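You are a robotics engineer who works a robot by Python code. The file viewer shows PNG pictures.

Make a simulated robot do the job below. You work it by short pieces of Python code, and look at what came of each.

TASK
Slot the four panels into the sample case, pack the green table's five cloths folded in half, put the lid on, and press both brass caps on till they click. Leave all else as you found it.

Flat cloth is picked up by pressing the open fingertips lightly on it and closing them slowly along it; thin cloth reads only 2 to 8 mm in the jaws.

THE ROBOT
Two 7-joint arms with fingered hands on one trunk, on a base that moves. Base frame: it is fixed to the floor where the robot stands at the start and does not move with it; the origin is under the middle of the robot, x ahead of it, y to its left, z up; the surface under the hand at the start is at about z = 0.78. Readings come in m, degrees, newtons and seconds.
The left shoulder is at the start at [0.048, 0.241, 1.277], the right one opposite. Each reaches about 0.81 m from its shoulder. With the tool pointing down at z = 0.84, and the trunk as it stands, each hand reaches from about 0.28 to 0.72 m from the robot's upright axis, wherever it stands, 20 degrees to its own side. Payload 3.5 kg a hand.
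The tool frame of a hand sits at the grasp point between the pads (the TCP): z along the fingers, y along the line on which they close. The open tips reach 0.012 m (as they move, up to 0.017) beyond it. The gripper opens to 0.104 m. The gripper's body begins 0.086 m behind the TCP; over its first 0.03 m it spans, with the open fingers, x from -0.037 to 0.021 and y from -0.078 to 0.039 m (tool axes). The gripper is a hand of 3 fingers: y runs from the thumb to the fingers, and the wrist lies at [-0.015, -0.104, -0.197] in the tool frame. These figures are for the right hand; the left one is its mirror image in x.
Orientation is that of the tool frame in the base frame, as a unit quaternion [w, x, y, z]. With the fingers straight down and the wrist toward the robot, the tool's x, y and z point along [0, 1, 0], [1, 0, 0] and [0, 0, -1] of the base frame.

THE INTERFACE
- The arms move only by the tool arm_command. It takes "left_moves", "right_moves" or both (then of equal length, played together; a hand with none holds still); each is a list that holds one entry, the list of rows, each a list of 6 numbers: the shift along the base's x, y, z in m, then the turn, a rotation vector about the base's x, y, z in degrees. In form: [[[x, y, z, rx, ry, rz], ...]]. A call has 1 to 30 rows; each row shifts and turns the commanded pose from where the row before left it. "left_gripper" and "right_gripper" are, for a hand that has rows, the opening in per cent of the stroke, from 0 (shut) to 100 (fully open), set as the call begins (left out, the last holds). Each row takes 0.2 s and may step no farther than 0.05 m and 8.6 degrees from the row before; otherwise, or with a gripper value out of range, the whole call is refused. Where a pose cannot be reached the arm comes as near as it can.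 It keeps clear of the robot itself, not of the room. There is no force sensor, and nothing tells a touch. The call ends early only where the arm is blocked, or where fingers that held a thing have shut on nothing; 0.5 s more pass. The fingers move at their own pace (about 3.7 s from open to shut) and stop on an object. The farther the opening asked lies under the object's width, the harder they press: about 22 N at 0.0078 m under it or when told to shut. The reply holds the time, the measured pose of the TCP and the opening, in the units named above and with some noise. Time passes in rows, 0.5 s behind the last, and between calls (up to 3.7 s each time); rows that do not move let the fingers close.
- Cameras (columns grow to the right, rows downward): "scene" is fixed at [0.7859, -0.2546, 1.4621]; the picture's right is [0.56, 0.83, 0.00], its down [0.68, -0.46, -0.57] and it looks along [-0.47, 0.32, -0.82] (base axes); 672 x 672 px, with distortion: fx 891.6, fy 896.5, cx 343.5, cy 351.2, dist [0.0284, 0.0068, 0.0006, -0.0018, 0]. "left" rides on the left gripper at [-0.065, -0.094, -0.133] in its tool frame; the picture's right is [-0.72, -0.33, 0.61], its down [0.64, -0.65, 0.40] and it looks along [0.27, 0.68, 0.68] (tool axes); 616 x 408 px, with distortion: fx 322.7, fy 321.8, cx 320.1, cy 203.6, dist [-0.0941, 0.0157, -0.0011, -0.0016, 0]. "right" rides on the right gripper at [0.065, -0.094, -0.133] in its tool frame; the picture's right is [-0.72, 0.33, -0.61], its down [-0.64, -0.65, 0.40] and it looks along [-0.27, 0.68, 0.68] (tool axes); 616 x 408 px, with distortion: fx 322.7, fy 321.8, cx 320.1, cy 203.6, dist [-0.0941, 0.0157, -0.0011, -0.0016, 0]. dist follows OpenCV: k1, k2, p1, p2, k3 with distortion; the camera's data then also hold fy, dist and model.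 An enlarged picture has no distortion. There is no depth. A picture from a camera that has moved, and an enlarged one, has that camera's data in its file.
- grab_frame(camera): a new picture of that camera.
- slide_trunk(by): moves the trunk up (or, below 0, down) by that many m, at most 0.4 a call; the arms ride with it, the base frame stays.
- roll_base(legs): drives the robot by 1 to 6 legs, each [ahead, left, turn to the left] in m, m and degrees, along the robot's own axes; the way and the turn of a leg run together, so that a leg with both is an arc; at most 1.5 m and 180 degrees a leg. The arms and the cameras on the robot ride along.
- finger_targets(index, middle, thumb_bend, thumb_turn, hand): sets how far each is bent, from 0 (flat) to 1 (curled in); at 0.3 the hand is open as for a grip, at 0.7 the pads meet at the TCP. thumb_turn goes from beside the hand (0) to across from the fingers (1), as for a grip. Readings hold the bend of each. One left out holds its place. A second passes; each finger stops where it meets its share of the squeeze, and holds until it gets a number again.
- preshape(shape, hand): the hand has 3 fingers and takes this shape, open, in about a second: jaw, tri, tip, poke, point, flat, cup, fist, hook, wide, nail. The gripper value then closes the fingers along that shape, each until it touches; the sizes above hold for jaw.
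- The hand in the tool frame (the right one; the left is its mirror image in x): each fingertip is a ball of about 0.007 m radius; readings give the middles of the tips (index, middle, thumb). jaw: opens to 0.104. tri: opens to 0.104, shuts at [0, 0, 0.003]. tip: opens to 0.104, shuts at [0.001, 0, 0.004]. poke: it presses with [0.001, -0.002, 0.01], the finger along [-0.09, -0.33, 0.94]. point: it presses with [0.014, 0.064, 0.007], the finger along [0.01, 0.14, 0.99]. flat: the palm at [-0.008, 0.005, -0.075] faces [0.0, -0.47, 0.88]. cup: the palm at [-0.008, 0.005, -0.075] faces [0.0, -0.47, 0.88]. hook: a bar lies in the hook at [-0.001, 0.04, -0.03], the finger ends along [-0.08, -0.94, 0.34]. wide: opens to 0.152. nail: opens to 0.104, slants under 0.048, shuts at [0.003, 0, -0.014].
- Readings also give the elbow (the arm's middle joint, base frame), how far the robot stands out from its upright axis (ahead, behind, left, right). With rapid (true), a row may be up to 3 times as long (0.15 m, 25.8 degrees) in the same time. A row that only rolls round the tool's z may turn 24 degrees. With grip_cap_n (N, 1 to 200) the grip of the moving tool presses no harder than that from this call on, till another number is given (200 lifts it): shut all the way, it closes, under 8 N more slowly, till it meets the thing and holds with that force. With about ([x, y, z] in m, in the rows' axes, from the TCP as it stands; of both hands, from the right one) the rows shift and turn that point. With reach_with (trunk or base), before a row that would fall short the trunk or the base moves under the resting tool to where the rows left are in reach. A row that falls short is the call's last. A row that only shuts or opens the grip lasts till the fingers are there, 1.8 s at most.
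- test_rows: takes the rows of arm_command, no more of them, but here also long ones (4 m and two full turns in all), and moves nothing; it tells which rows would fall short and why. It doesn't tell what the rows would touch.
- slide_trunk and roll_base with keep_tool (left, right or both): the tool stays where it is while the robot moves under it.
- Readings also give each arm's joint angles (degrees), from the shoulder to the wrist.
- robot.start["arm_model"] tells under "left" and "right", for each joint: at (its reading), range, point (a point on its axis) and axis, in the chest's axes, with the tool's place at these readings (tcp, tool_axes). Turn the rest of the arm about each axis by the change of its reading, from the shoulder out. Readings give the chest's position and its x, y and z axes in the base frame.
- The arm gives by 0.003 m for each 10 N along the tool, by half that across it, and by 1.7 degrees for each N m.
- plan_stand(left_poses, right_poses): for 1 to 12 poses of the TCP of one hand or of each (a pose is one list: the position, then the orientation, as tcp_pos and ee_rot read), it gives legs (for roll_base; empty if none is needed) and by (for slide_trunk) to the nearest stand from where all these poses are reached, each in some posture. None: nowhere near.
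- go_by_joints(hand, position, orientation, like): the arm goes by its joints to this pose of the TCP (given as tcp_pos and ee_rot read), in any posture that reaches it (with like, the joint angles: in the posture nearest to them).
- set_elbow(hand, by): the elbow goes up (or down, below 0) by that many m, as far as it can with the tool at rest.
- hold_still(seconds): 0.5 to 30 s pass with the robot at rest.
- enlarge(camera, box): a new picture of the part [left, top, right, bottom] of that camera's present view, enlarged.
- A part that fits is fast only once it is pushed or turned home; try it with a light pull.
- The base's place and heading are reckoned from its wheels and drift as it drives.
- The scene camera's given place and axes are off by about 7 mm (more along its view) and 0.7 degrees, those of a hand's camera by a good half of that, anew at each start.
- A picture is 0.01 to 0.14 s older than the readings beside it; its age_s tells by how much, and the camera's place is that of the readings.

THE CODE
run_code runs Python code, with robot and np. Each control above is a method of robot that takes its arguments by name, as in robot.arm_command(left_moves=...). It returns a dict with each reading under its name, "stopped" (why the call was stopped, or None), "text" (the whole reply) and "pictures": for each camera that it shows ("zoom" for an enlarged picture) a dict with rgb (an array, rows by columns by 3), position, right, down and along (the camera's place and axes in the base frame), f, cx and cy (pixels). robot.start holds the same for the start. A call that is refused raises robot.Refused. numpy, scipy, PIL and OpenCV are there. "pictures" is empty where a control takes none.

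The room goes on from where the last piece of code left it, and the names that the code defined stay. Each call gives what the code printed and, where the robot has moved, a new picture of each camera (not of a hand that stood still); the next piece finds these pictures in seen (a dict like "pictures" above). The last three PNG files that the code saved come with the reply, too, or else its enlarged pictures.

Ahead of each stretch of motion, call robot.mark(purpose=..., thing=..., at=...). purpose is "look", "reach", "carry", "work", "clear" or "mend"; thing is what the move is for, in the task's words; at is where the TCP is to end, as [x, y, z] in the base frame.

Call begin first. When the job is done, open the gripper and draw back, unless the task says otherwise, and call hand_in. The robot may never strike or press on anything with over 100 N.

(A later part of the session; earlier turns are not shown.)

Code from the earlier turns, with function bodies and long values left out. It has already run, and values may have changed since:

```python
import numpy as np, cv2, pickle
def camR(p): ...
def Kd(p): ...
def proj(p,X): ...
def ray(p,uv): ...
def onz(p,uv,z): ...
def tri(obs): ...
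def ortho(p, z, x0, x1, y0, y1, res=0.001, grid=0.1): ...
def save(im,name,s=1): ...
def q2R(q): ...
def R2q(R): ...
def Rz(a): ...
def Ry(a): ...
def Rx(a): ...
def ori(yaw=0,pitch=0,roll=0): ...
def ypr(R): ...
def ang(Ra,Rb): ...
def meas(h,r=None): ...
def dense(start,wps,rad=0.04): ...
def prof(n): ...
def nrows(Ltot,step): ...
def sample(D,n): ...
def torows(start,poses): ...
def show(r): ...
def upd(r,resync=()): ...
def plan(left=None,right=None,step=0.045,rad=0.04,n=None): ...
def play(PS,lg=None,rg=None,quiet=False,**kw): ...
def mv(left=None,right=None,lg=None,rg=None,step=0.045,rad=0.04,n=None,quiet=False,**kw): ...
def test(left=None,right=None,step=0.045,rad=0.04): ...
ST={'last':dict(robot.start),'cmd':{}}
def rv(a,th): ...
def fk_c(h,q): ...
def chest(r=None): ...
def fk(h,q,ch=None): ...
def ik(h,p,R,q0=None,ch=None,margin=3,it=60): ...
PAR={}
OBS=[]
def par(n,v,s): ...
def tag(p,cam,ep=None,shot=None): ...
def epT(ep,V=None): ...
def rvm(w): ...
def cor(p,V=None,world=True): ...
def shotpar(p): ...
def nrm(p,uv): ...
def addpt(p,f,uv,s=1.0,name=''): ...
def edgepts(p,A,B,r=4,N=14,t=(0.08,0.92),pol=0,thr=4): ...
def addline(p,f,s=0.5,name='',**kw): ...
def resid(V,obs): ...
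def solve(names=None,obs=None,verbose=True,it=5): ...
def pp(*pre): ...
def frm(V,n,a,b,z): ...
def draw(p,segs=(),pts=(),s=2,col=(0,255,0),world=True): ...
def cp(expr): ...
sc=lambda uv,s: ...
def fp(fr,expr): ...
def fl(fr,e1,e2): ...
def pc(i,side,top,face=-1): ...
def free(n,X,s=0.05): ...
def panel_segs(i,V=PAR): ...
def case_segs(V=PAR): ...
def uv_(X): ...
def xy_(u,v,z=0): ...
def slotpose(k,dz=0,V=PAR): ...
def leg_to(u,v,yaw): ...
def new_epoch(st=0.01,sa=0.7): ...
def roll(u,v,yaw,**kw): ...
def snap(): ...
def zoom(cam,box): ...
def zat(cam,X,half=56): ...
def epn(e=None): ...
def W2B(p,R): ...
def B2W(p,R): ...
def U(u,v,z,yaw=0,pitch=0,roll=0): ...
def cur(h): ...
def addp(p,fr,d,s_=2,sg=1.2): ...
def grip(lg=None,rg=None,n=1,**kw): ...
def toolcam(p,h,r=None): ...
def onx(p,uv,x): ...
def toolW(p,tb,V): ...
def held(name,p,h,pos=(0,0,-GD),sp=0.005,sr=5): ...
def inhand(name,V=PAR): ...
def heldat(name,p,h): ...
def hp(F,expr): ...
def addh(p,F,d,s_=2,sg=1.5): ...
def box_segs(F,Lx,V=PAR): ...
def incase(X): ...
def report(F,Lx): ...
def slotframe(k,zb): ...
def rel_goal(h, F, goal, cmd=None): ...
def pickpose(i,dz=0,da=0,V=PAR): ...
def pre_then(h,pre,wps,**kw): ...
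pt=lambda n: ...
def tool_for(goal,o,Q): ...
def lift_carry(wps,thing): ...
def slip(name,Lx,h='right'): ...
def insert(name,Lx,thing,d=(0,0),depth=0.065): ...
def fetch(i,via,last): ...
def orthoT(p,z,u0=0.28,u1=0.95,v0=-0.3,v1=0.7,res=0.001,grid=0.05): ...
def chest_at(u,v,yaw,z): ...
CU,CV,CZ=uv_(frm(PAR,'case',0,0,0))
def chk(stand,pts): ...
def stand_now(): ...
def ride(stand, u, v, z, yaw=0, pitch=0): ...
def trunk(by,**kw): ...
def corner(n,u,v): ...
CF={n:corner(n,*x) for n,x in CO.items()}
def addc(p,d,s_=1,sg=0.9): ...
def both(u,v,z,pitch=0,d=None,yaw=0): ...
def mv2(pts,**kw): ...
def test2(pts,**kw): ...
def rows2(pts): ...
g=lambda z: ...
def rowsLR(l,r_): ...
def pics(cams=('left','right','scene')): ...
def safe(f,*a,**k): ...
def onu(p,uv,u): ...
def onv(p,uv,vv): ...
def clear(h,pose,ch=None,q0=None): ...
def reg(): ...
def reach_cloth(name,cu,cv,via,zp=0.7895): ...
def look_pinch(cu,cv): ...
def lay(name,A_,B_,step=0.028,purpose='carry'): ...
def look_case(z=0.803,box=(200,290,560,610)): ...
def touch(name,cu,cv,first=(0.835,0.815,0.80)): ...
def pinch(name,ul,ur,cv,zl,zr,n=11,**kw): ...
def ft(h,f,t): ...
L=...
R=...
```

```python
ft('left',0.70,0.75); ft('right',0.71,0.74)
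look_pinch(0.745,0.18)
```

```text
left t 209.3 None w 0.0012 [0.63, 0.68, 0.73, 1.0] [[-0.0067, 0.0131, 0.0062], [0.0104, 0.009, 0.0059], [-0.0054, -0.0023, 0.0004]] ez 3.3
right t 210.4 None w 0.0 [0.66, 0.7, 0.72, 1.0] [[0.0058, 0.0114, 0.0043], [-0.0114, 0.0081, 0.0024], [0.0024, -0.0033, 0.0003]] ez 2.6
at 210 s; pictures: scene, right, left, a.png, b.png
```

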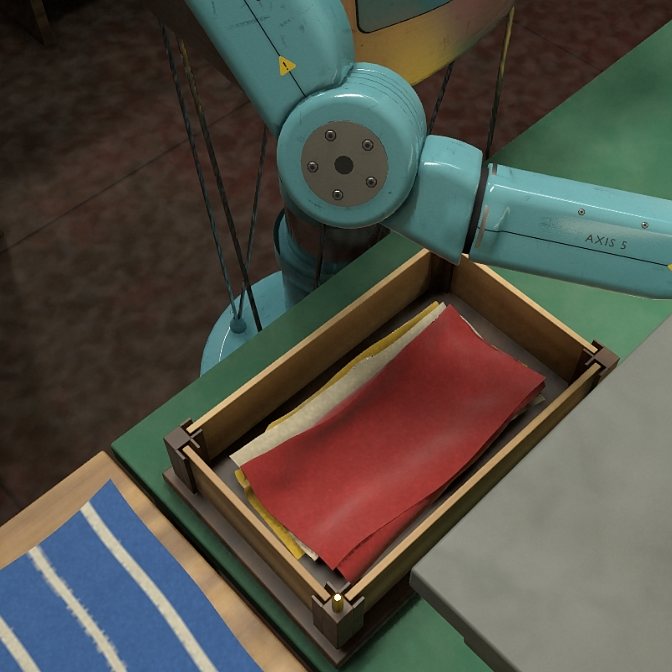

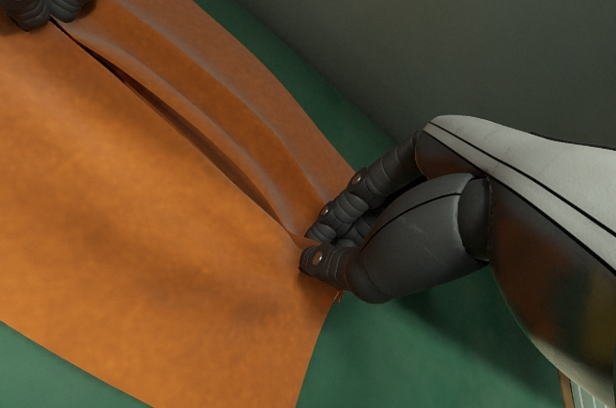

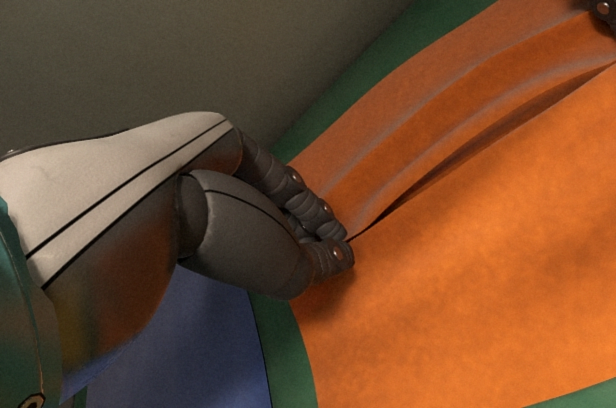

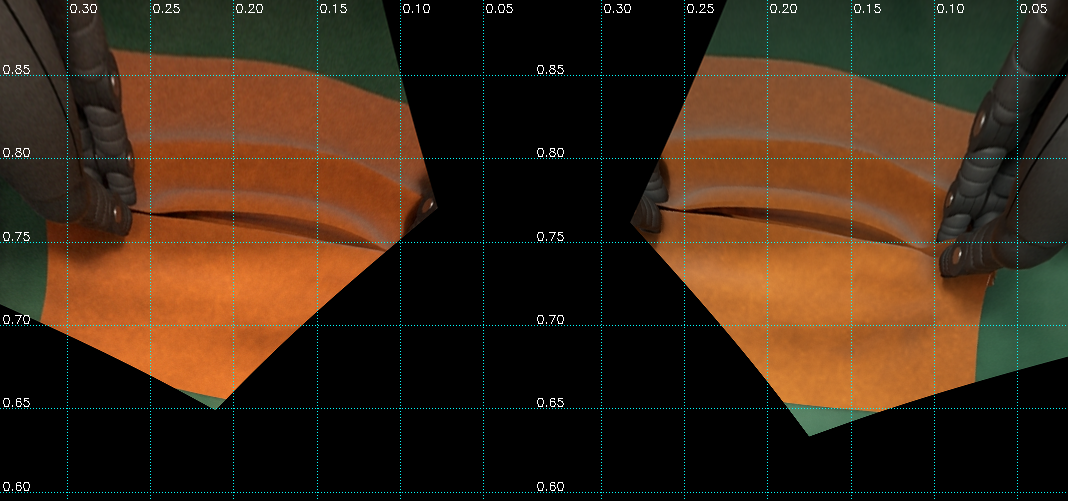

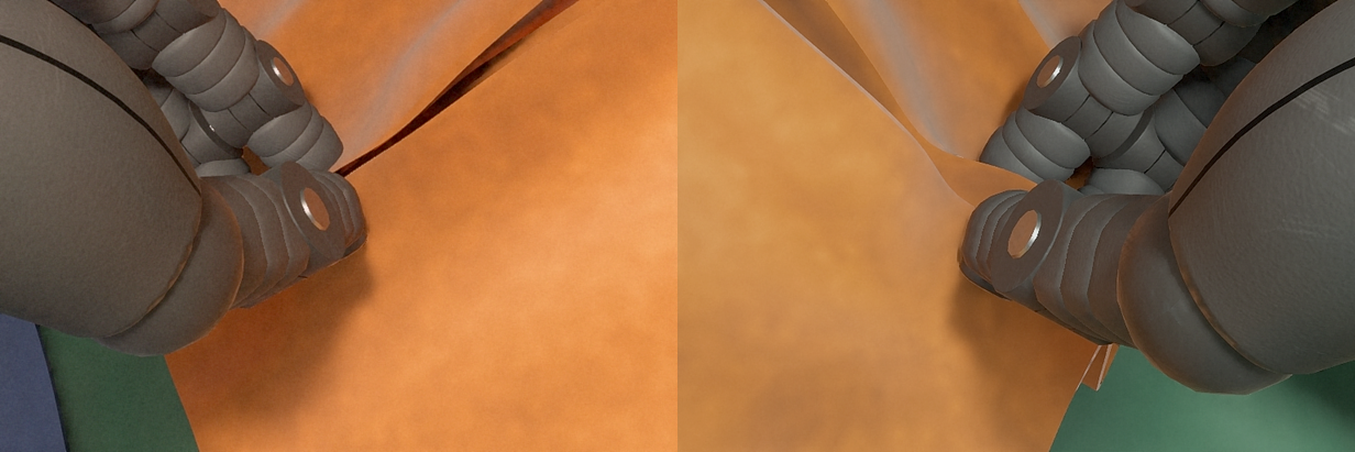

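```python
robot.mark(purpose='carry',thing='the orange cloth',at=list(map(float,both(0.598,0.18,0.932,22)[1][0])))
zs=[0.794,0.80,0.808,0.818]
L=[(0.758,0.271,z,-2,0.1) for z in zs]; R=[(0.7335,0.090,z,-7,0.1) for z in zs]
L[-1]=(0.754,0.271,0.818,-1.5,3); R[-1]=(0.733,0.090,0.818,-6,3)
safe(play,rowsLR(L,R))
r=ST['last']; print(r['left_fingertips'],r['right_fingertips'])
look_pinch(0.745,0.18)
```

```text
t 211.7 stopped: None base [0.1064, 0.1782, 9.3] chest [0.1395, 0.1883, 1.2605]
  left [0.6954 0.3898 0.8184] ypr [8.4 3.2 0. ] w 0.0 err mm [-0.1  0.4  0.4] deg 0.3 J [42.5, 7.0, -40.0, 63.4, 4.9, -56.6, 37.0] elb [0.316, 0.479, 1.033]
  right [0.7048 0.2075 0.8184] ypr [ 3.6  2.7 -0. ] w 0.0 err mm [-0.4  0.1  0.4] deg 0.3 J [41.4, 2.2, -42.8, 64.8, -3.5, -63.5, 48.8] elb [0.39, -0.007, 1.028]
[[-0.0058, 0.0114, 0.0053], [0.011, 0.0084, 0.005], [-0.0059, -0.002, 0.0016]] [[0.0065, 0.01, 0.0039], [-0.0109, 0.0076, 0.0027], [0.0029, -0.0042, 0.002]]
at 212 s; pictures: scene, right, left, a.png, b.png
```

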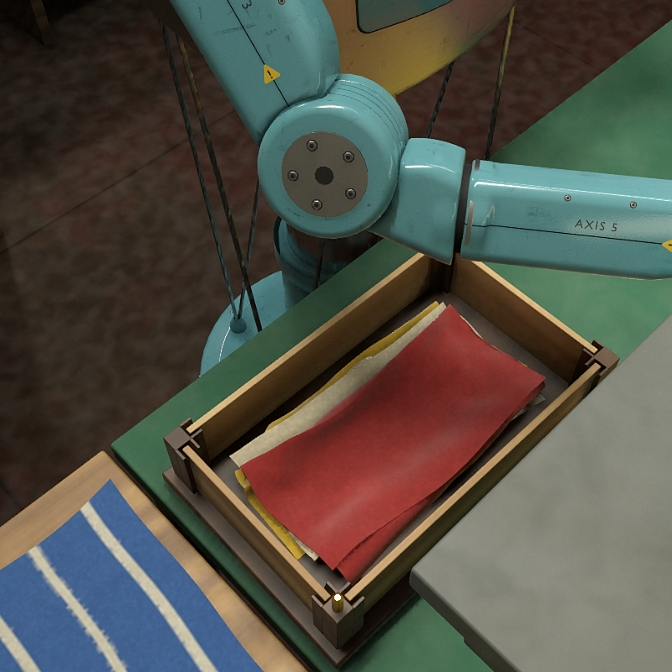

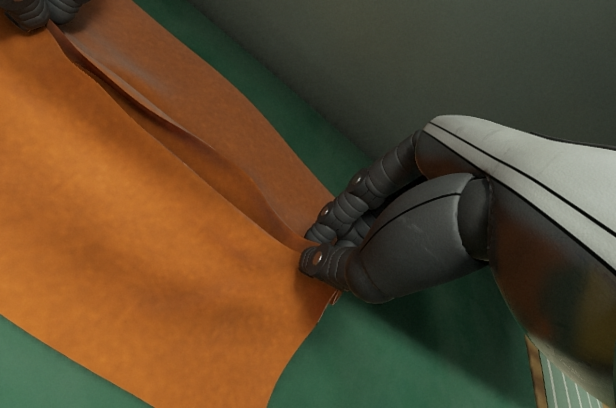

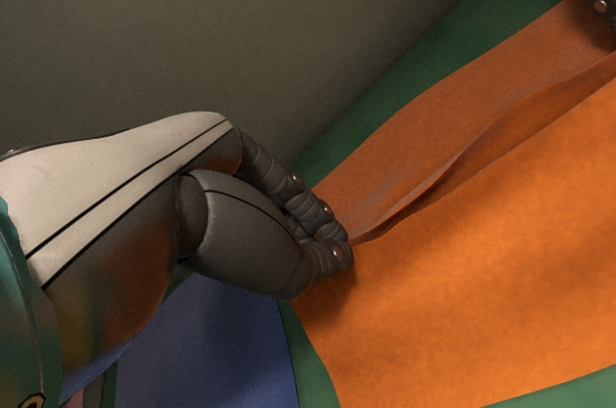

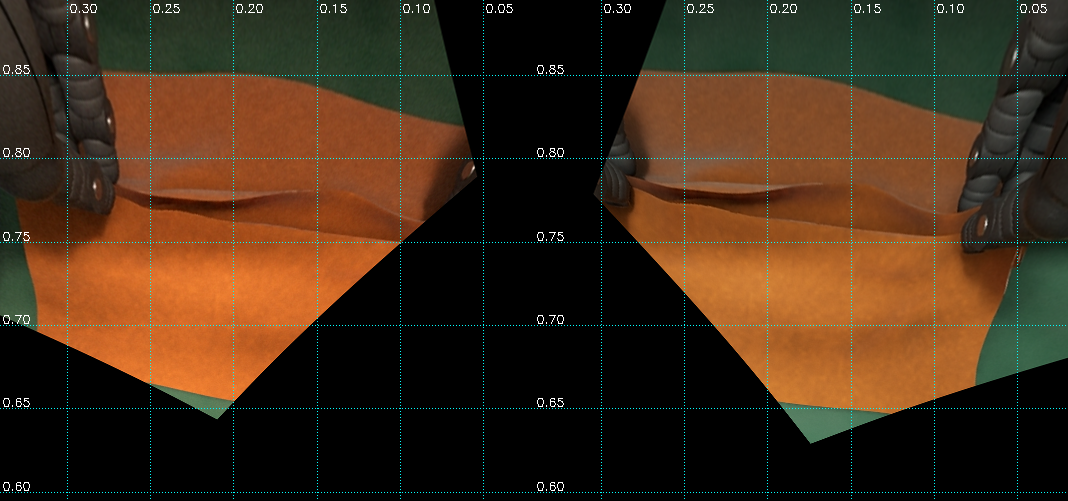

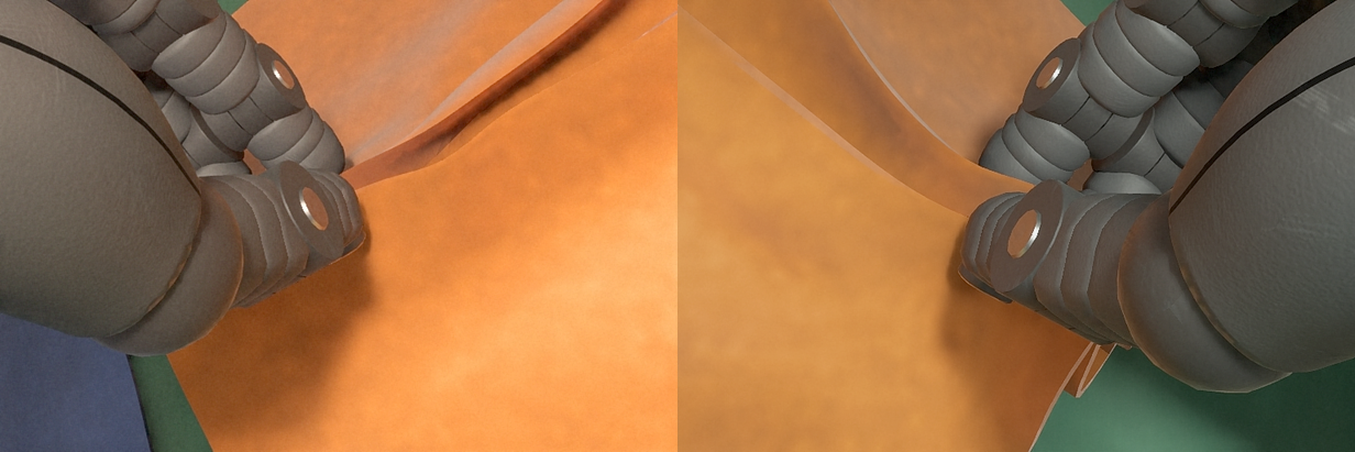

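```python
L=[(0.744,0.272,0.836,-1,11),(0.72,0.276,0.875,0,20),(0.685,0.282,0.92,0,26),(0.635,0.288,0.928,0,22),(0.598,0.291,0.932,0,22)]
R=[(0.731,0.091,0.836,-4,11),(0.716,0.094,0.875,-1.5,20),(0.685,0.100,0.92,0,26),(0.635,0.106,0.928,0,22),(0.598,0.109,0.932,0,22)]
PS=plan([U(*p) for p in L],[U(*p) for p in R],step=0.028,rad=0.04)
print(len(PS['left']))
safe(play,PS)
r=ST['last']; print(r['left_fingertips'],r['right_fingertips'])
```

```text
11
t 214.9 stopped: None base [0.1063, 0.1782, 9.3] chest [0.1393, 0.1882, 1.26]
  left [0.5375 0.383  0.9323] ypr [ 9.7 22.3  0.1] w 0.0 err mm [-0.9  0.1  0.3] deg 0.3 J [13.6, 23.5, -41.0, 126.7, -19.5, -75.5, 48.4] elb [0.166, 0.541, 0.981]
  right [0.5689 0.2033 0.9319] ypr [ 9.6 22.2  0.2] w 0.0 err mm [-0.  -0.2 -0.1] deg 0.3 J [20.8, 14.5, -51.8, 119.3, -25.3, -80.9, 52.4] elb [0.303, -0.083, 0.977]
[[-0.0058, 0.0114, 0.0053], [0.0107, 0.0074, 0.0041], [-0.0059, -0.002, 0.0016]] [[0.0065, 0.01, 0.0039], [-0.0105, 0.0058, 0.0028], [0.0029, -0.0042, 0.002]]
at 215 s; pictures: scene, right, left
```

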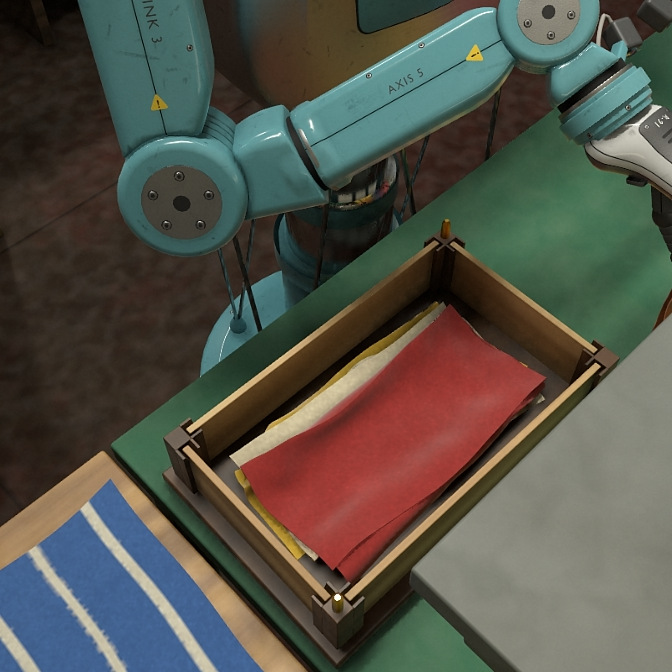

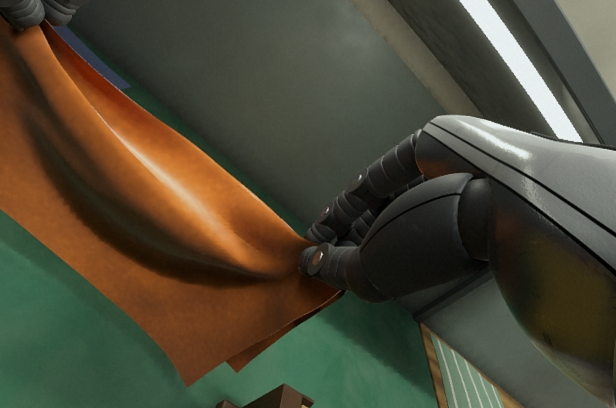

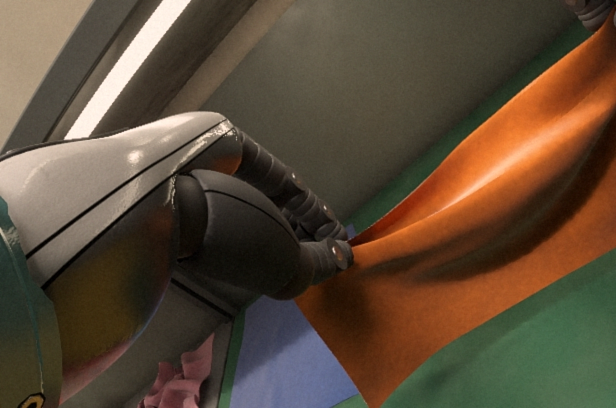

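```python
robot.mark(purpose='carry',thing='the orange cloth',at=list(map(float,both(0.51,CV,1.0,22)[1][0])))
trunk(0.068)
roll(0.052,-0.132,0)
print(cur('left'),cur('right'))
P=pics()
z=zoom('scene',(230,150,590,510)); save(z['rgb'],'c.png',1.5)
a=draw(P['left'],case_segs(),[CF[k](PAR) for k in ['bNL','bNR','bFL','bFR']],2); save(a,'a.png')
a=draw(P['right'],case_segs(),[CF[k](PAR) for k in ['bNL','bNR','bFL','bFR']],2); save(a,'b.png')
```

```text
t 216.5 stopped: None base [0.1063, 0.1782, 9.3] chest [0.1264, 0.1863, 1.3283]
  left [0.5382 0.3832 0.9993] ypr [ 9.7 22.3  0.1] w 0.0 err mm [0. 0. 0.] deg 0.0 J [2.1, 6.1, -25.2, 124.0, -20.7, -67.2, 26.7] elb [0.125, 0.45, 1.026]
  right [0.5693 0.2035 0.9989] ypr [ 9.6 21.9  0.1] w 0.0 err mm [0. 0. 0.] deg 0.0 J [4.6, -3.6, -32.8, 116.8, -31.1, -67.9, 29.0] elb [0.211, -0.009, 1.028]
leg [-0.085 -0.294  0.374]
t 219.6 stopped: None base [0.076, -0.1116, 9.3] chest [0.0916, -0.1105, 1.3284]
  left [0.5036 0.0864 1.0004] ypr [ 9.6 22.3  0.1] w 0.0 err mm [0. 0. 0.] deg 0.0 J [2.2, 6.1, -25.3, 124.0, -20.8, -67.3, 26.8] elb [0.091, 0.154, 1.026]
  right [ 0.5347 -0.0926  1.0002] ypr [ 9.7 22.1  0.1] w 0.0 err mm [0. 0. 0.] deg 0.0 J [8.0, 1.2, -36.9, 116.8, -29.8, -71.1, 34.8] elb [0.197, -0.325, 1.029]
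[]
base uv [ 0.0559 -0.1229  0.    ] -0.5 [0.49, 0.24, 0.32, 0.31]
(array([0.5139, 0.0046, 1.0004]), array([-0.0974, 22.2766,  0.1002])) (array([ 0.5145, -0.1771,  1.0002]), array([-0.0217, 22.1013,  0.0991]))
at 220 s; pictures: scene, right, left, c.png, a.png, b.png
```

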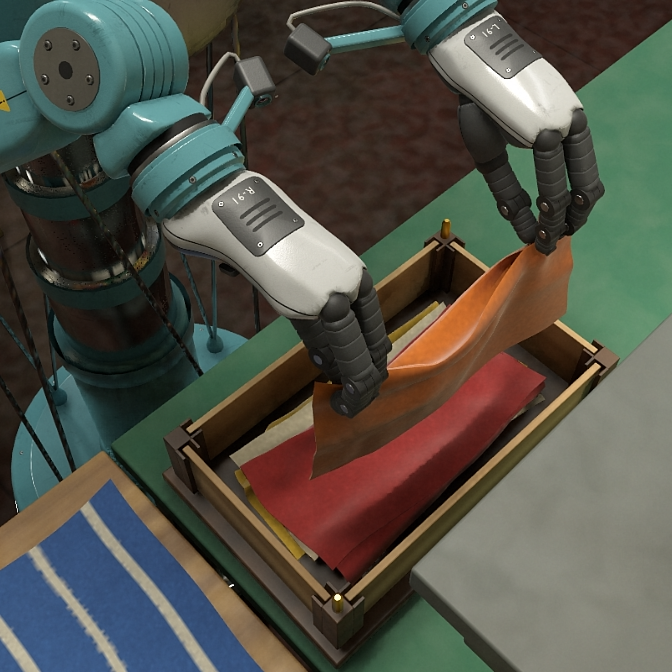

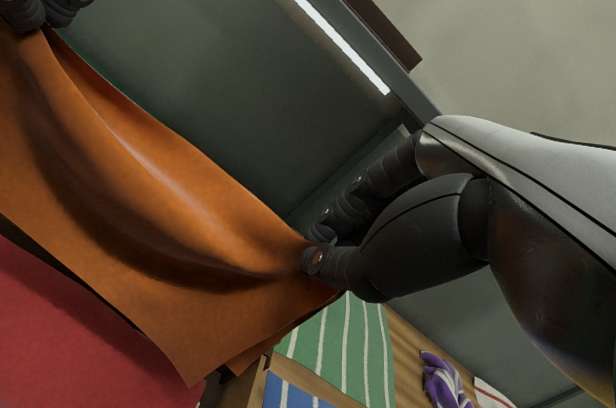

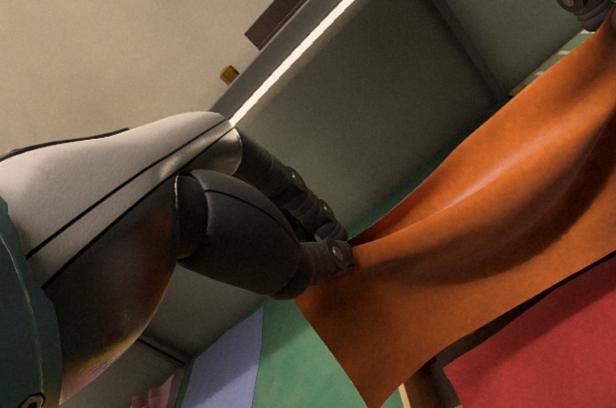

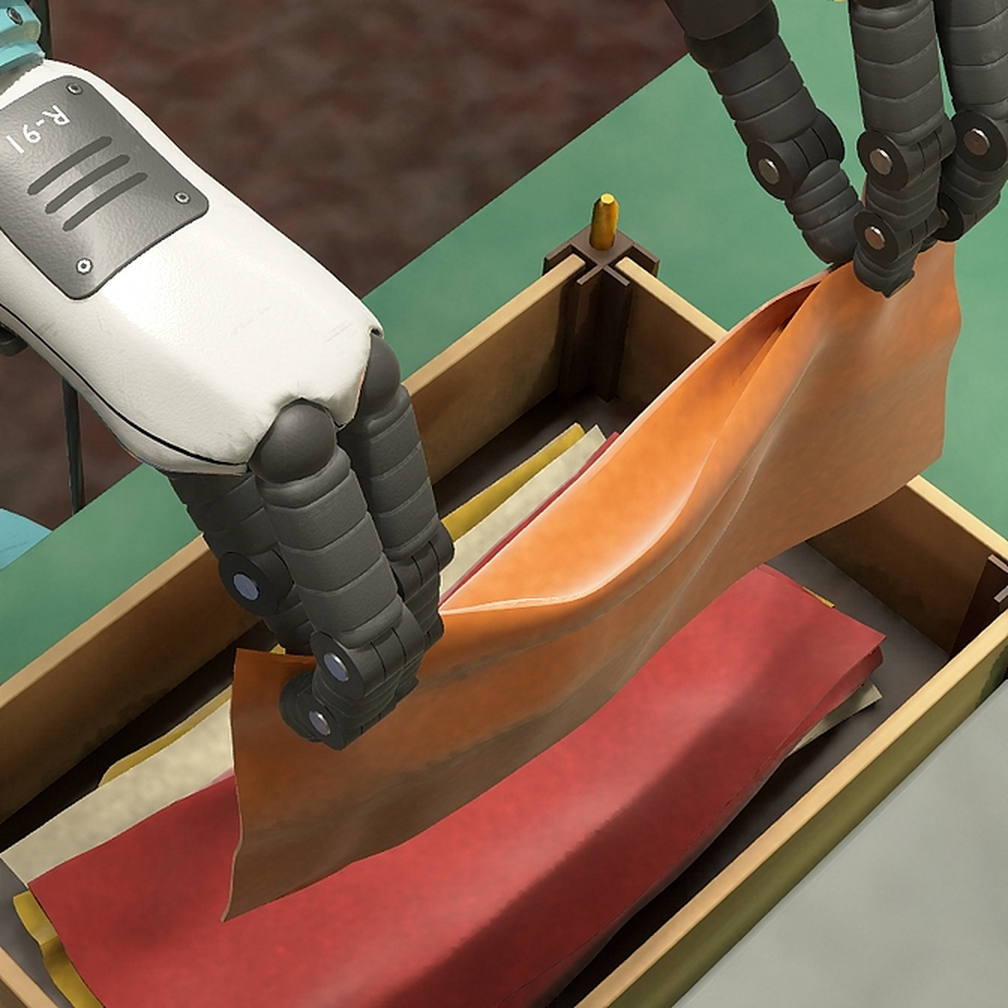

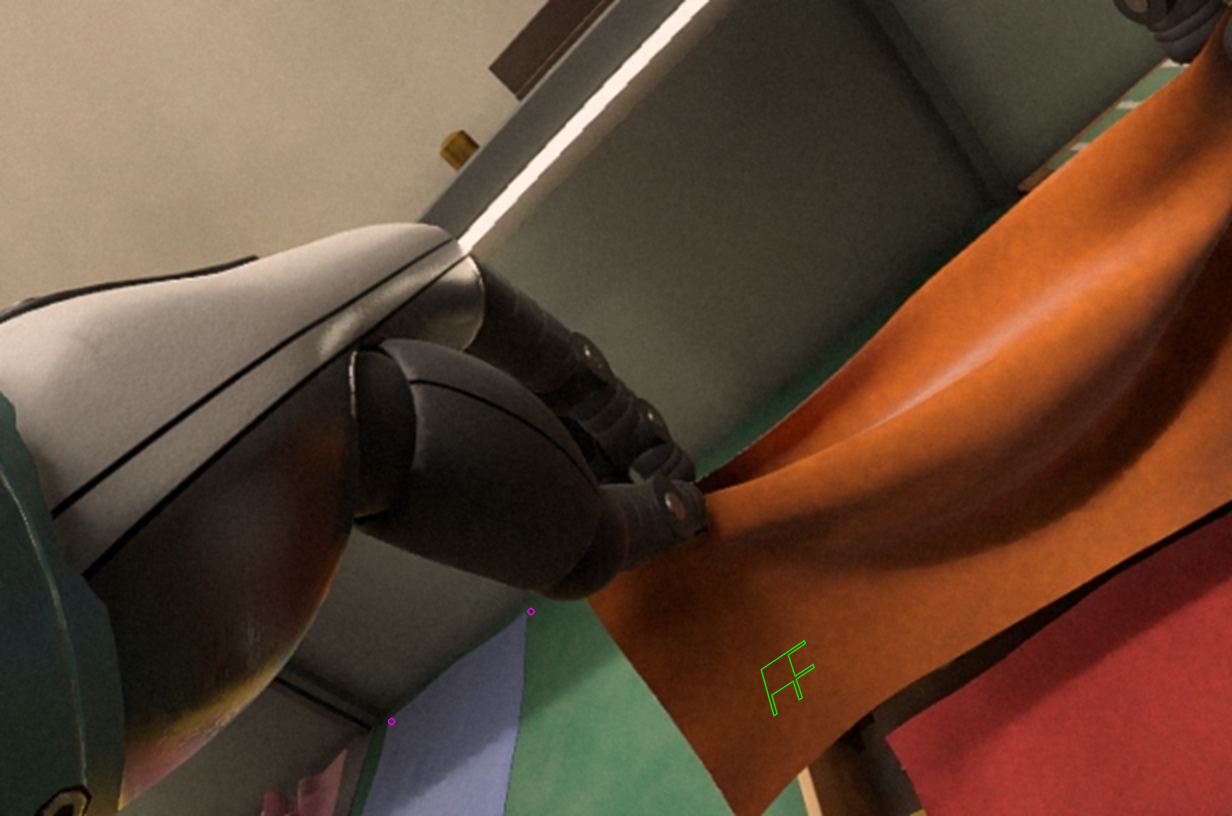

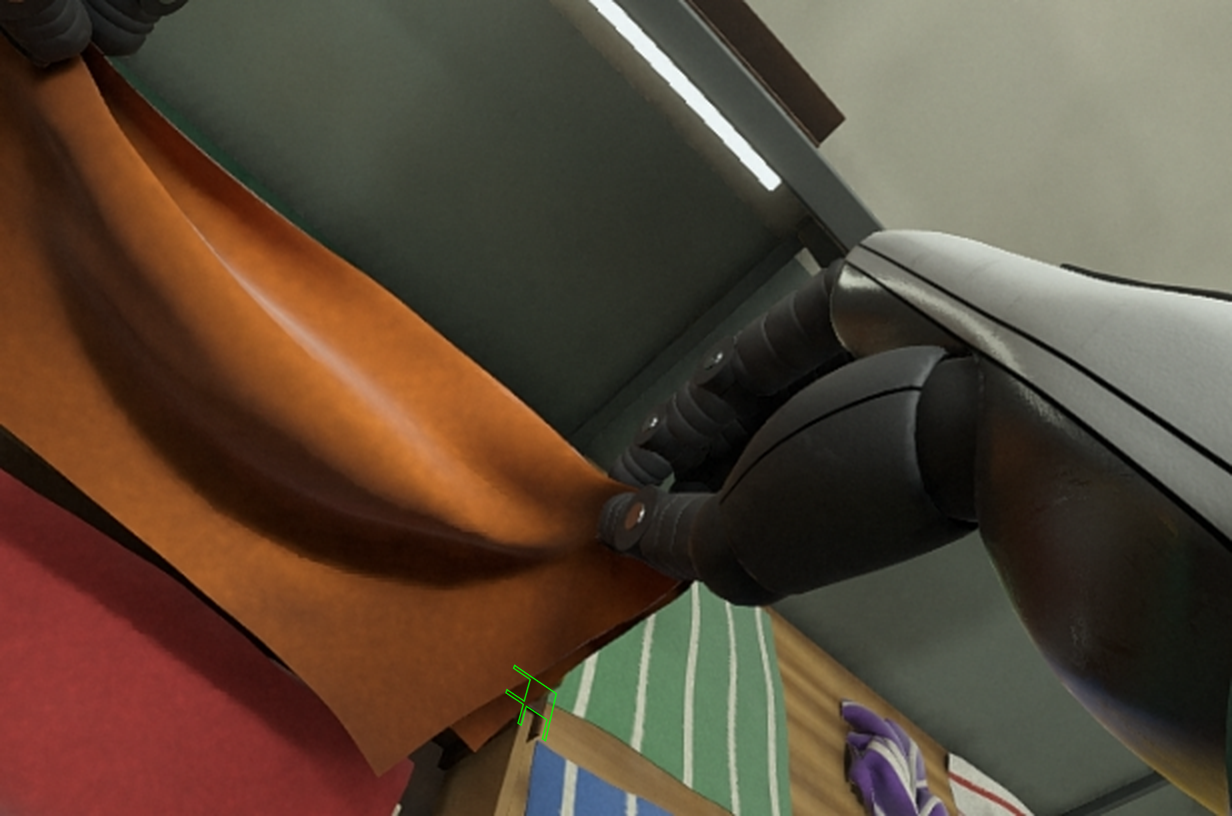

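```python
addc(P['left'],{'bFR':(527,614),'bFL':(387,722)},2,1.0)
zl=zoom('left',(150,30,300,130)); save(zl['rgb'],'a.png',1.5)
zr=zoom('right',(170,300,320,400)); save(zr['rgb'],'b.png',1.5)
def rayx(p,uv): return cor(p),uv
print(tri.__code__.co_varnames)
X=tri([(cor(z),(222/1.5,921/1.5)),(cor(P['right']),(473/2,751/2))]); print(X)
for nm,p,uv in [('near R',P['right'],(378/2,776/2)),('near L',P['left'],(745/2,822/2)),('far L',z,(940/1.5,458/1.5))]:
    for u in (0.50,0.51,0.52):
        print(nm,u,np.round(uv_(onu(cor(p),uv,u)),4))
```

```text
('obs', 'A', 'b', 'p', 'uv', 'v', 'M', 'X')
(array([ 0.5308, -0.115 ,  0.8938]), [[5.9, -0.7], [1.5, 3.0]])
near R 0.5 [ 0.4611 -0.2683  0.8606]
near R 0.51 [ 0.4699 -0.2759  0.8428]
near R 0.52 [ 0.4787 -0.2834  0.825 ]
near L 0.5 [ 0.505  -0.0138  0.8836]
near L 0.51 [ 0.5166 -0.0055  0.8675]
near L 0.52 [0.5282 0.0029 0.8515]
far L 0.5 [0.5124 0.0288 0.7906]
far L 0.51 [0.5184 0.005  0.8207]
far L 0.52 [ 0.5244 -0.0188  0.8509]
at 220 s; pictures: a.png, b.png
```

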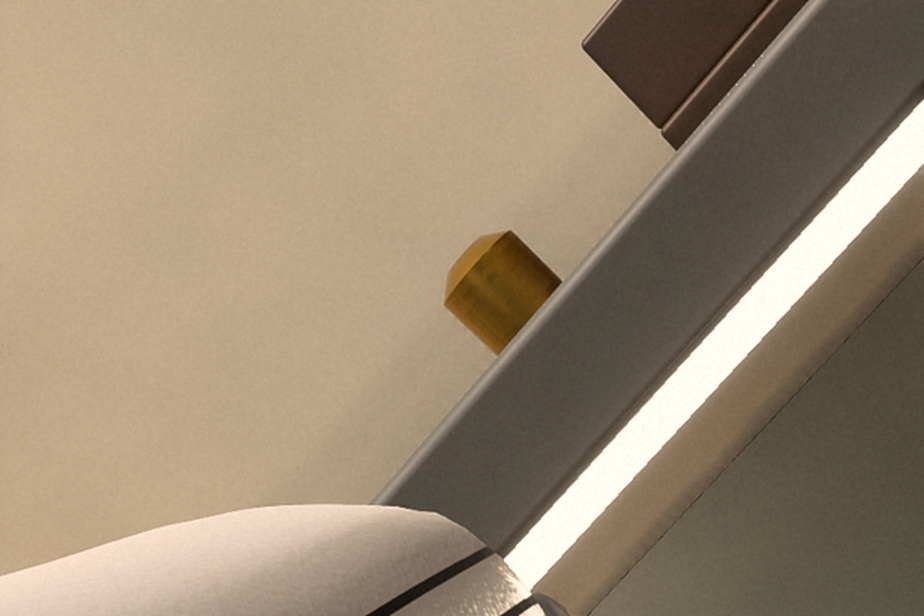

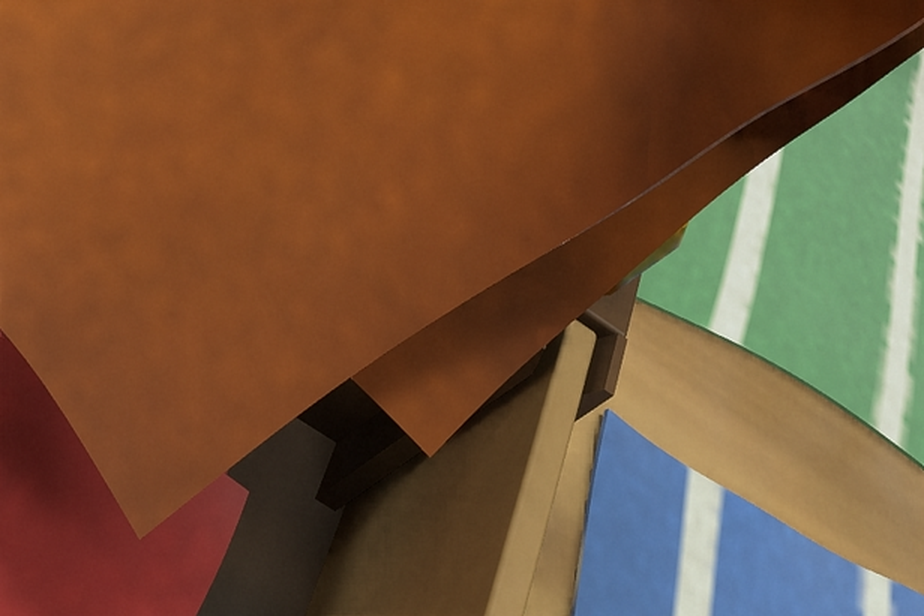

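```python
print([k for k in PAR if not k.startswith('e') and not k.startswith('s') and k[1:3] not in ('NL','NR','FL','FR')])
print(set(o_['name'] for o_ in OBS if o_['name']))
z2=zoom('scene',(280,370,400,490)); save(z2['rgb'],'a.png',1.2)
z3=zoom('scene',(490,220,610,340)); save(z3['rgb'],'b.png',1.2)
```

```text
['left_tx', 'left_rx', 'left_ty', 'left_ry', 'left_tz', 'left_rz', 'right_tx', 'right_rx', 'right_ty', 'right_ry', 'right_tz', 'right_rz', 'case_x', 'case_y', 'case_z', 'case_a', 'A', 'B', 'c', 'rl', 't', 'T', 'H', 'pin', 'la', 'lb', 'la0', 'lb0', 'lP0_tx', 'lP0_rx', 'lP0_ty', 'lP0_ry', 'lP0_tz', 'lP0_rz', 'rP0_tx', 'rP0_rx', 'rP0_ty', 'rP0_ry', 'rP0_tz', 'rP0_rz', 'lP1_tx', 'lP1_rx', 'lP1_ty', 'lP1_ry', 'lP1_tz', 'lP1_rz', 'rP1_tx', 'rP1_rx', 'rP1_ty', 'rP1_ry', 'rP1_tz', 'rP1_rz', 'rack_x', 'rack_y', 'rack_z', 'rack_a', 'Ls', 'Ll', 'Hp', 'th', 'pa1', 'pb1', 'pl1', 'pa2', 'pb2', 'pl2', 'pa3', 'pb3', 'pl3', 'pa4', 'pb4', 'pl4', 'rP2_tx', 'rP2_rx', 'rP2_ty', 'rP2_ry', 'rP2_tz', 'rP2_rz', 'cap1_x', 'cap1_y', 'cap1_z', 'rkFL_x', 'rkFL_y', 'rkFL_z', 'rkFR_x', 'rkFR_y', 'rkFR_z', 'lid_x', 'lid_y', 'lid_z', 'lid_a', 'Da', 'Db', 'lP2_tx', 'lP2_rx', 'lP2_ty', 'lP2_ry', 'lP2_tz', 'lP2_rz', 'r6.7_tx', 'r6.7_rx', 'r6.7_ty', 'r6.7_ry', 'r6.7_tz', 'r6.7_rz', 'r9.7_tx', 'r9.7_rx', 'r9.7_ty', 'r9.7_ry', 'r9.7_tz', 'r9.7_rz', 'l9.7_tx', 'l9.7_rx', 'l9.7_ty', 'l9.7_ry', 'l9.7_tz', 'l9.7_rz', 'r19.3_tx', 'r19.3_rx', 'r19.3_ty', 'r19.3_ry', 'r19.3_tz', 'r19.3_rz', 'h1_px', 'h1_rx', 'h1_py', 'h1_ry', 'h1_pz', 'h1_rz', 'r20.7_tx', 'r20.7_rx', 'r20.7_ty', 'r20.7_ry', 'r20.7_tz', 'r20.7_rz', 'r23.5_tx', 'r23.5_rx', 'r23.5_ty', 'r23.5_ry', 'r23.5_tz', 'r23.5_rz', 'h2_px', 'h2_rx', 'h2_py', 'h2_ry', 'h2_pz', 'h2_rz', 'r35.5_tx', 'r35.5_rx', 'r35.5_ty', 'r35.5_ry', 'r35.5_tz', 'r35.5_rz',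 'r36.2_tx', 'r36.2_rx', 'r36.2_ty', 'r36.2_ry', 'r36.2_tz', 'r36.2_rz', 'r37.4_tx', 'r37.4_rx', 'r37.4_ty', 'r37.4_ry', 'r37.4_tz', 'r37.4_rz', 'r39.0_tx', 'r39.0_rx', 'r39.0_ty', 'r39.0_ry', 'r39.0_tz', 'r39.0_rz', 'h3_px', 'h3_rx', 'h3_py', 'h3_ry', 'h3_pz', 'h3_rz', 'r50.2_tx', 'r50.2_rx', 'r50.2_ty', 'r50.2_ry', 'r50.2_tz', 'r50.2_rz', 'r51.4_tx', 'r51.4_rx', 'r51.4_ty', 'r51.4_ry', 'r51.4_tz', 'r51.4_rz', 'r53.2_tx', 'r53.2_rx', 'r53.2_ty', 'r53.2_ry', 'r53.2_tz', 'r53.2_rz', 'r54.8_tx', 'r54.8_rx', 'r54.8_ty', 'r54.8_ry', 'r54.8_tz', 'r54.8_rz', 'h4_px', 'h4_rx', 'h4_py', 'h4_ry', 'h4_pz', 'h4_rz', 'r61.8_tx', 'r61.8_rx', 'r61.8_ty', 'r61.8_ry', 'r61.8_tz', 'r61.8_rz', 'r66.1_tx', 'r66.1_rx', 'r66.1_ty', 'r66.1_ry', 'r66.1_tz', 'r66.1_rz', 'r67.4_tx', 'r67.4_rx', 'r67.4_ty', 'r67.4_ry', 'r67.4_tz', 'r67.4_rz', 'r68.5_tx', 'r68.5_rx', 'r68.5_ty', 'r68.5_ry', 'r68.5_tz', 'r68.5_rz', 'r70.0_tx', 'r70.0_rx', 'r70.0_ty', 'r70.0_ry', 'r70.0_tz', 'r70.0_rz', 'zc', 'r77.5_tx', 'r77.5_rx', 'r77.5_ty', 'r77.5_ry', 'r77.5_tz', 'r77.5_rz', 'l77.5_tx', 'l77.5_rx', 'l77.5_ty', 'l77.5_ry', 'l77.5_tz', 'l77.5_rz', 'r123.7_tx', 'r123.7_rx', 'r123.7_ty', 'r123.7_ry', 'r123.7_tz', 'r123.7_rz', 'l123.7_tx', 'l123.7_rx', 'l123.7_ty', 'l123.7_ry', 'l123.7_tz', 'l123.7_rz', 'r155.0_tx', 'r155.0_rx', 'r155.0_ty', 'r155.0_ry', 'r155.0_tz', 'r155.0_rz', 'l155.0_tx', 'l155.0_rx', 'l155.0_ty', 'l155.0_ry', 'l155.0_tz', 'l155.0_rz', 'l177.9_tx', 'l177.9_rx', 'l177.9_ty', 'l177.9_ry', 'l177.9_tz', 'l177.9_rz', 'r177.9_tx', 'r177.9_rx', 'r177.9_ty', 'r177.9_ry', 'r177.9_tz', 'r177.9_rz', 'r189.8_tx', 'r189.8_rx', 'r189.8_ty', 'r189.8_ry', 'r189.8_tz', 'r189.8_rz', 'l189.8_tx', 'l189.8_rx', 'l189.8_ty', 'l189.8_ry', 'l189.8_tz', 'l189.8_rz', 'l219.6_tx', 'l219.6_rx', 'l219.6_ty', 'l219.6_ry', 'l219.6_tz',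 'l219.6_rz']
{'FRA-c-rl,-B+c,H', 'caseA-c-rl,-B+c,0', 'FLA-c,B-c-rl,H', 'NR-A+c,-B+c+rl,H', 'cFL', 'caseA+c-t,B-c-rl,H', 'FLA-c-rl,B-c,0', 'FLA-c+T,B-c-rl,0', 'case-A-c,-B+c+rl,H', 'NL-A+c+rl,B+c,H', 'case-A+c+rl,-B-c,H', 'rackpa1+(1)*th+pl1,pb1+(-1)*Ls,Hp', 'caseA-c-rl,-B-c,0', 'cap1', 'rackpa1+(-1)*th+0,pb1+(1)*Ls,0', 'NL-A+c+rl,B-c+t,H', 'caseA-c-rl,-B+c-t,H', 'FRA+c,-B+c+rl,0', 'pa4+(-1)*th+pl4,pb4+(1)*Ll,Hp', 'cNR', 'NL-A+c+rl,B+c,0', 'case-A,B,H+pin', 'cFR', 'NL-A+c-t,B-c-rl,H', 'FLA+c-t,B-c-rl,H', 'held-Ll,th,0', 'NR-A+c+rl,-B+c,0', 'NR-A+c+rl,-B+c-t,H', 'caseA-c-rl,B-c+T,0', 'pa3+(-1)*th+0,pb3+(-1)*Ll,0', 'case-A-c,-B-c,H', 'yFL', 'NR-A+c+rl,-B-c+t,H', 'oFR', 'NL-A-c,B-c-rl,0', 'caseA-c-rl,B+c,H', 'caseA-c-rl,-B+c-T,0', 'rNR', 'NR-A+c+rl,-B+c,H', 'rackpa1+(1)*th+pl1,pb1+(1)*Ls,Hp', 'pa3+(-1)*th+pl3,pb3+(-1)*Ll,Hp', 'casela0+la,lb0+lb,0', 'FLA-c,B-c-rl,0', 'rackpa2+(1)*th+pl2,pb2+(1)*Ls,Hp', 'lid-A,B,0', 'caseA-c-rl,-B-c+T,0', 'bFL', 'case-A+c,-B-c,H', 'NL-A+c-T,B-c-rl,0', 'held-Ls,th,0', 'caseA-c+T,-B+c+rl,0', 'pa1+(-1)*th+0,pb1+(-1)*Ls,0', 'FLA-c-rl,B+c,H', 'rkFR', 'FLA-c,B-c,H', 'oNL', 'rkFL', 'caseA+c-T,B-c-rl,0', 'FRA-c+t,-B+c+rl,H', 'heldLl,th,Hp', 'NL-A-c+t,B-c-rl,H', 'case-A+c+rl,-B-c+t,H', 'caseA-c+t,-B+c+rl,H', 'FLA-c-rl,B+c-t,H', 'case-A-c,B-c-rl,H', 'caseA-c,B-c-rl,0', 'case-A+c,-B+c+rl,0', 'rackpa3+(1)*th+pl3,pb3+(1)*Ll,Hp', 'NL-A+c+rl,B+c-t,H', 'case-A+c-t,B-c-rl,H', 'held-Ll,th,Hp', 'yFR', 'FRA-c,-B+c+rl,H', 'casela0-la,lb0+lb,0', 'heldLl,-th,0', 'heldLl,-th,Hp', 'bNR', 'rFL', 'held-Ll,-th,Hp', 'rackpa3+(-1)*th+0,pb3+(1)*Ll,0', 'pa1+(-1)*th+0,pb1+(1)*Ls,0', 'rackpa4+(1)*th+pl4,pb4+(1)*Ll,Hp', 'case-A+c+rl,B-c,H', 'lidDa,Db,0', 'case-A+c-T,-B+c+rl,0', 'NL-A-c,B-c-rl,H', 'rackpa1+(-1)*th+pl1,pb1+(1)*Ls,Hp', 'caseA-c-rl,B+c,0', 'oFL', 'NL-A+c+rl,B-c,0',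 'caseA-c,-B+c+rl,0', 'FLA-c+t,B-c-rl,H', 'NL-A+c,B-c,H', 'case-A-c+T,-B+c+rl,0', 'rackpa2+(-1)*th+0,pb2+(1)*Ls,0', 'heldLs,-th,Hp', 'FRA-c-rl,-B-c,H', 'FLA-c-rl,B-c,H', 'case-A-c,B-c-rl,0', 'lab1', 'casela0+la,lb0-lb,0', 'FRA-c,-B+c,H', 'NL-A+c,B-c-rl,H', 'FRA,-B,H+pin', 'caseA+c,-B+c+rl,0', 'rackpa1+(-1)*th+pl1,pb1+(-1)*Ls,Hp', 'caseA+c-T,-B+c+rl,0', 'oNR', 'FRA+c,-B+c+rl,H', 'case-A+c+rl,B+c,H', 'case-A-c,-B+c+rl,0', 'FRA-c-rl,-B-c+t,H', 'pa3+(-1)*th+0,pb3+(1)*Ll,0', 'caseA-c-rl,B-c,H', 'caseA+c,B-c-rl,H', 'lab3', 'case-A-c+T,B-c-rl,0', 'held-Ls,-th,Hp', 'lab0', 'bNL', 'case-A-c+t,-B+c+rl,H', 'caseA+c,-B+c+rl,H', 'caseA-c-rl,-B-c,H', 'heldLl,th,0', 'heldLs,th,0', 'caseA-c-rl,B+c-T,0', 'cNL', 'NL-A,B,H+pin', 'NR-A-c,-B+c+rl,H', 'lidA,-B,0', 'case-A-c+t,B-c-rl,H', 'rackpa2+(-1)*th+pl2,pb2+(1)*Ls,Hp', 'heldLs,-th,0', 'case-A+c+rl,B-c+t,H', 'case-A+c+rl,-B-c,0', 'pa3+(-1)*th+pl3,pb3+(1)*Ll,Hp', 'case-A-c,-B-c,0', 'NR-A-c+t,-B+c+rl,H', 'FLA-c-rl,B-c+t,H', 'held-Ll,-th,0', 'NR-A+c+rl,-B-c,0', 'rNL', 'case-A+c-T,B-c-rl,0', 'pa1+(-1)*th+pl1,pb1+(1)*Ls,Hp', 'FRA+c-t,-B+c+rl,H', 'caseA-c-rl,B-c+t,H', 'rFR', 'NR-A+c,-B+c+rl,0', 'NL-A+c,B-c-rl,0', 'caseA-c+t,B-c-rl,H', 'held-Ls,-th,0', 'lab2', 'caseA-c-rl,-B-c+t,H', 'yNR', 'lidDa,-Db,0', 'NR-A+c+rl,-B-c,H', 'NL-A+c+rl,B+c-T,0', 'caseA-c-rl,B-c,0', 'NL-A+c+rl,B-c,H', 'pa2+(-1)*th+pl2,pb2+(1)*Ls,Hp', 'caseA-c,B-c-rl,H', 'caseA-c-rl,B+c-t,H', 'pa1+(-1)*th+pl1,pb1+(-1)*Ls,Hp', 'NR-A+c-t,-B+c+rl,H', 'pa4+(-1)*th+pl4,pb4+(-1)*Ll,Hp', 'NL-A-c+T,B-c-rl,0', 'held-Ls,th,Hp', 'pa2+(-1)*th+pl2,pb2+(-1)*Ls,Hp', 'FRA-c-rl,-B+c-t,H', 'FRA-c-rl,-B-c,0', 'FLA+c,B-c-rl,H', 'case-A+c,B-c-rl,H', 'yNL', 'bFR', 'caseA+c,-B-c,H'}
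at 220 s; pictures: a.png, b.png
```

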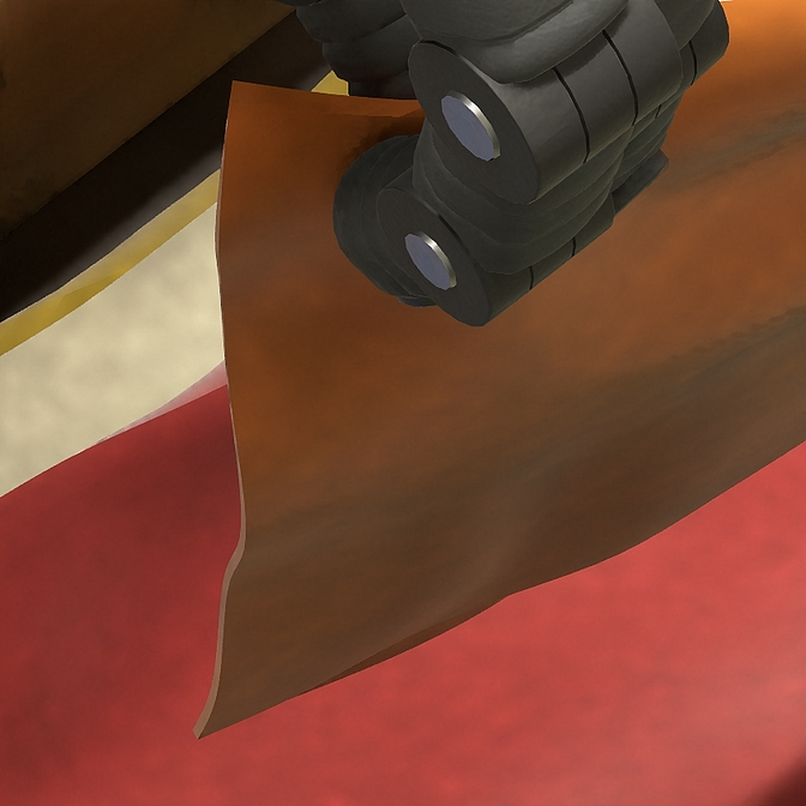

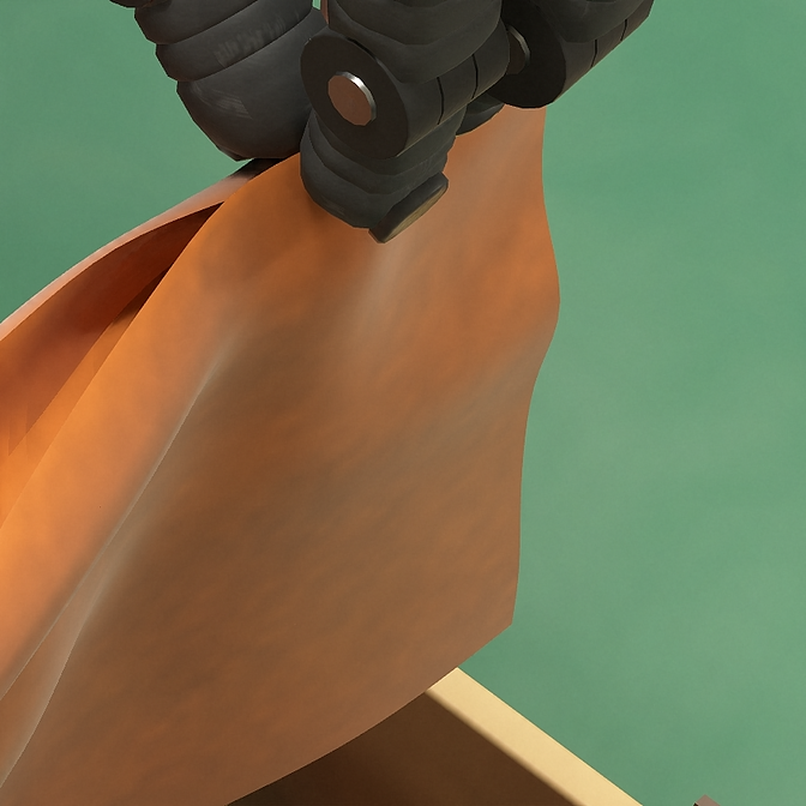

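```python
addp(zr,'case',{'A-c-rl,-B-c,H':(627,338)},1.5,3.0)
addpt(zl,lambda P_: np.array([P_['cap1_x'],P_['cap1_y'],P_['cap1_z']]),(468/1.5,256/1.5),5.0,'cap1')
reg()
print(cur('left'),cur('right'),stand_now())
X=tri([(cor(z2),(198/1.2,739/1.2)),(cor(zr),(431/1.5,457/1.5))]); print('far R',uv_(X[0]),X[1])
X=tri([(cor(z2),(198/1.2,739/1.2)),(cor(zr),(140/1.5,538/1.5))]); print('alt near R',uv_(X[0]),X[1])
for nm,p,uv in [('near R',zr,(140/1.5,538/1.5)),('near L',P['left'],(745/2,822/2)),('far L',z3,(512,625))]:
    for u in (0.49,0.50,0.51,0.52):
        print(nm,u,np.round(onu(cor(p),uv,u),4))
```

```text
rms 0.96 n 4
e8_x=-0.0048(0.0011), e8_y=0.0018(0.0011), e8_z=-0.0001(0.0003), e8_a=-0.5377(0.1668)
(array([0.5064, 0.002 , 1.0003]), array([-0.7616, 22.2766,  0.1002])) (array([ 0.5049, -0.1797,  1.0001]), array([-0.6858, 22.1013,  0.0991])) (np.float64(0.05022436465926616), np.float64(-0.11603425471972785), np.float64(-1.037735603929713))
far R [ 0.4992 -0.2062  0.8891] [[-20.5, 2.2], [-6.3, -13.8]]
alt near R [ 0.4899 -0.192   0.8574] [[20.4, -3.2], [6.3, 14.6]]
near R 0.49 [ 0.49   -0.1888  0.8601]
near R 0.5 [ 0.5    -0.195   0.8422]
near R 0.51 [ 0.51   -0.2011  0.8243]
near R 0.52 [ 0.52   -0.2072  0.8063]
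near L 0.49 [0.49   0.0668 0.8883]
near L 0.5 [0.5    0.0767 0.8724]
near L 0.51 [0.51   0.0867 0.8565]
near L 0.52 [0.52   0.0967 0.8406]
far L 0.49 [0.49   0.1914 0.6793]
far L 0.5 [0.5    0.1666 0.7129]
far L 0.51 [0.51   0.1419 0.7466]
far L 0.52 [0.52   0.1172 0.7802]
at 220 s; pictures: none, as the robot has not moved
```

```python
z2=zoom('scene',(280,370,400,490)); zr=zoom('right',(150,270,360,408)); z3=zoom('scene',(490,220,610,340))
print(z2['rgb'].shape,zr['rgb'].shape,z3['rgb'].shape)
# epipolar check: draw rays of the right camera's two corners into the scene zoom
save(z2['rgb'],'a.png'); save(zr['rgb'],'b.png'); save(z3['rgb'],'c.png')
```

```text
(672, 672, 3) (411, 616, 3) (672, 672, 3)
at 220 s; pictures: a.png, b.png, c.png
```

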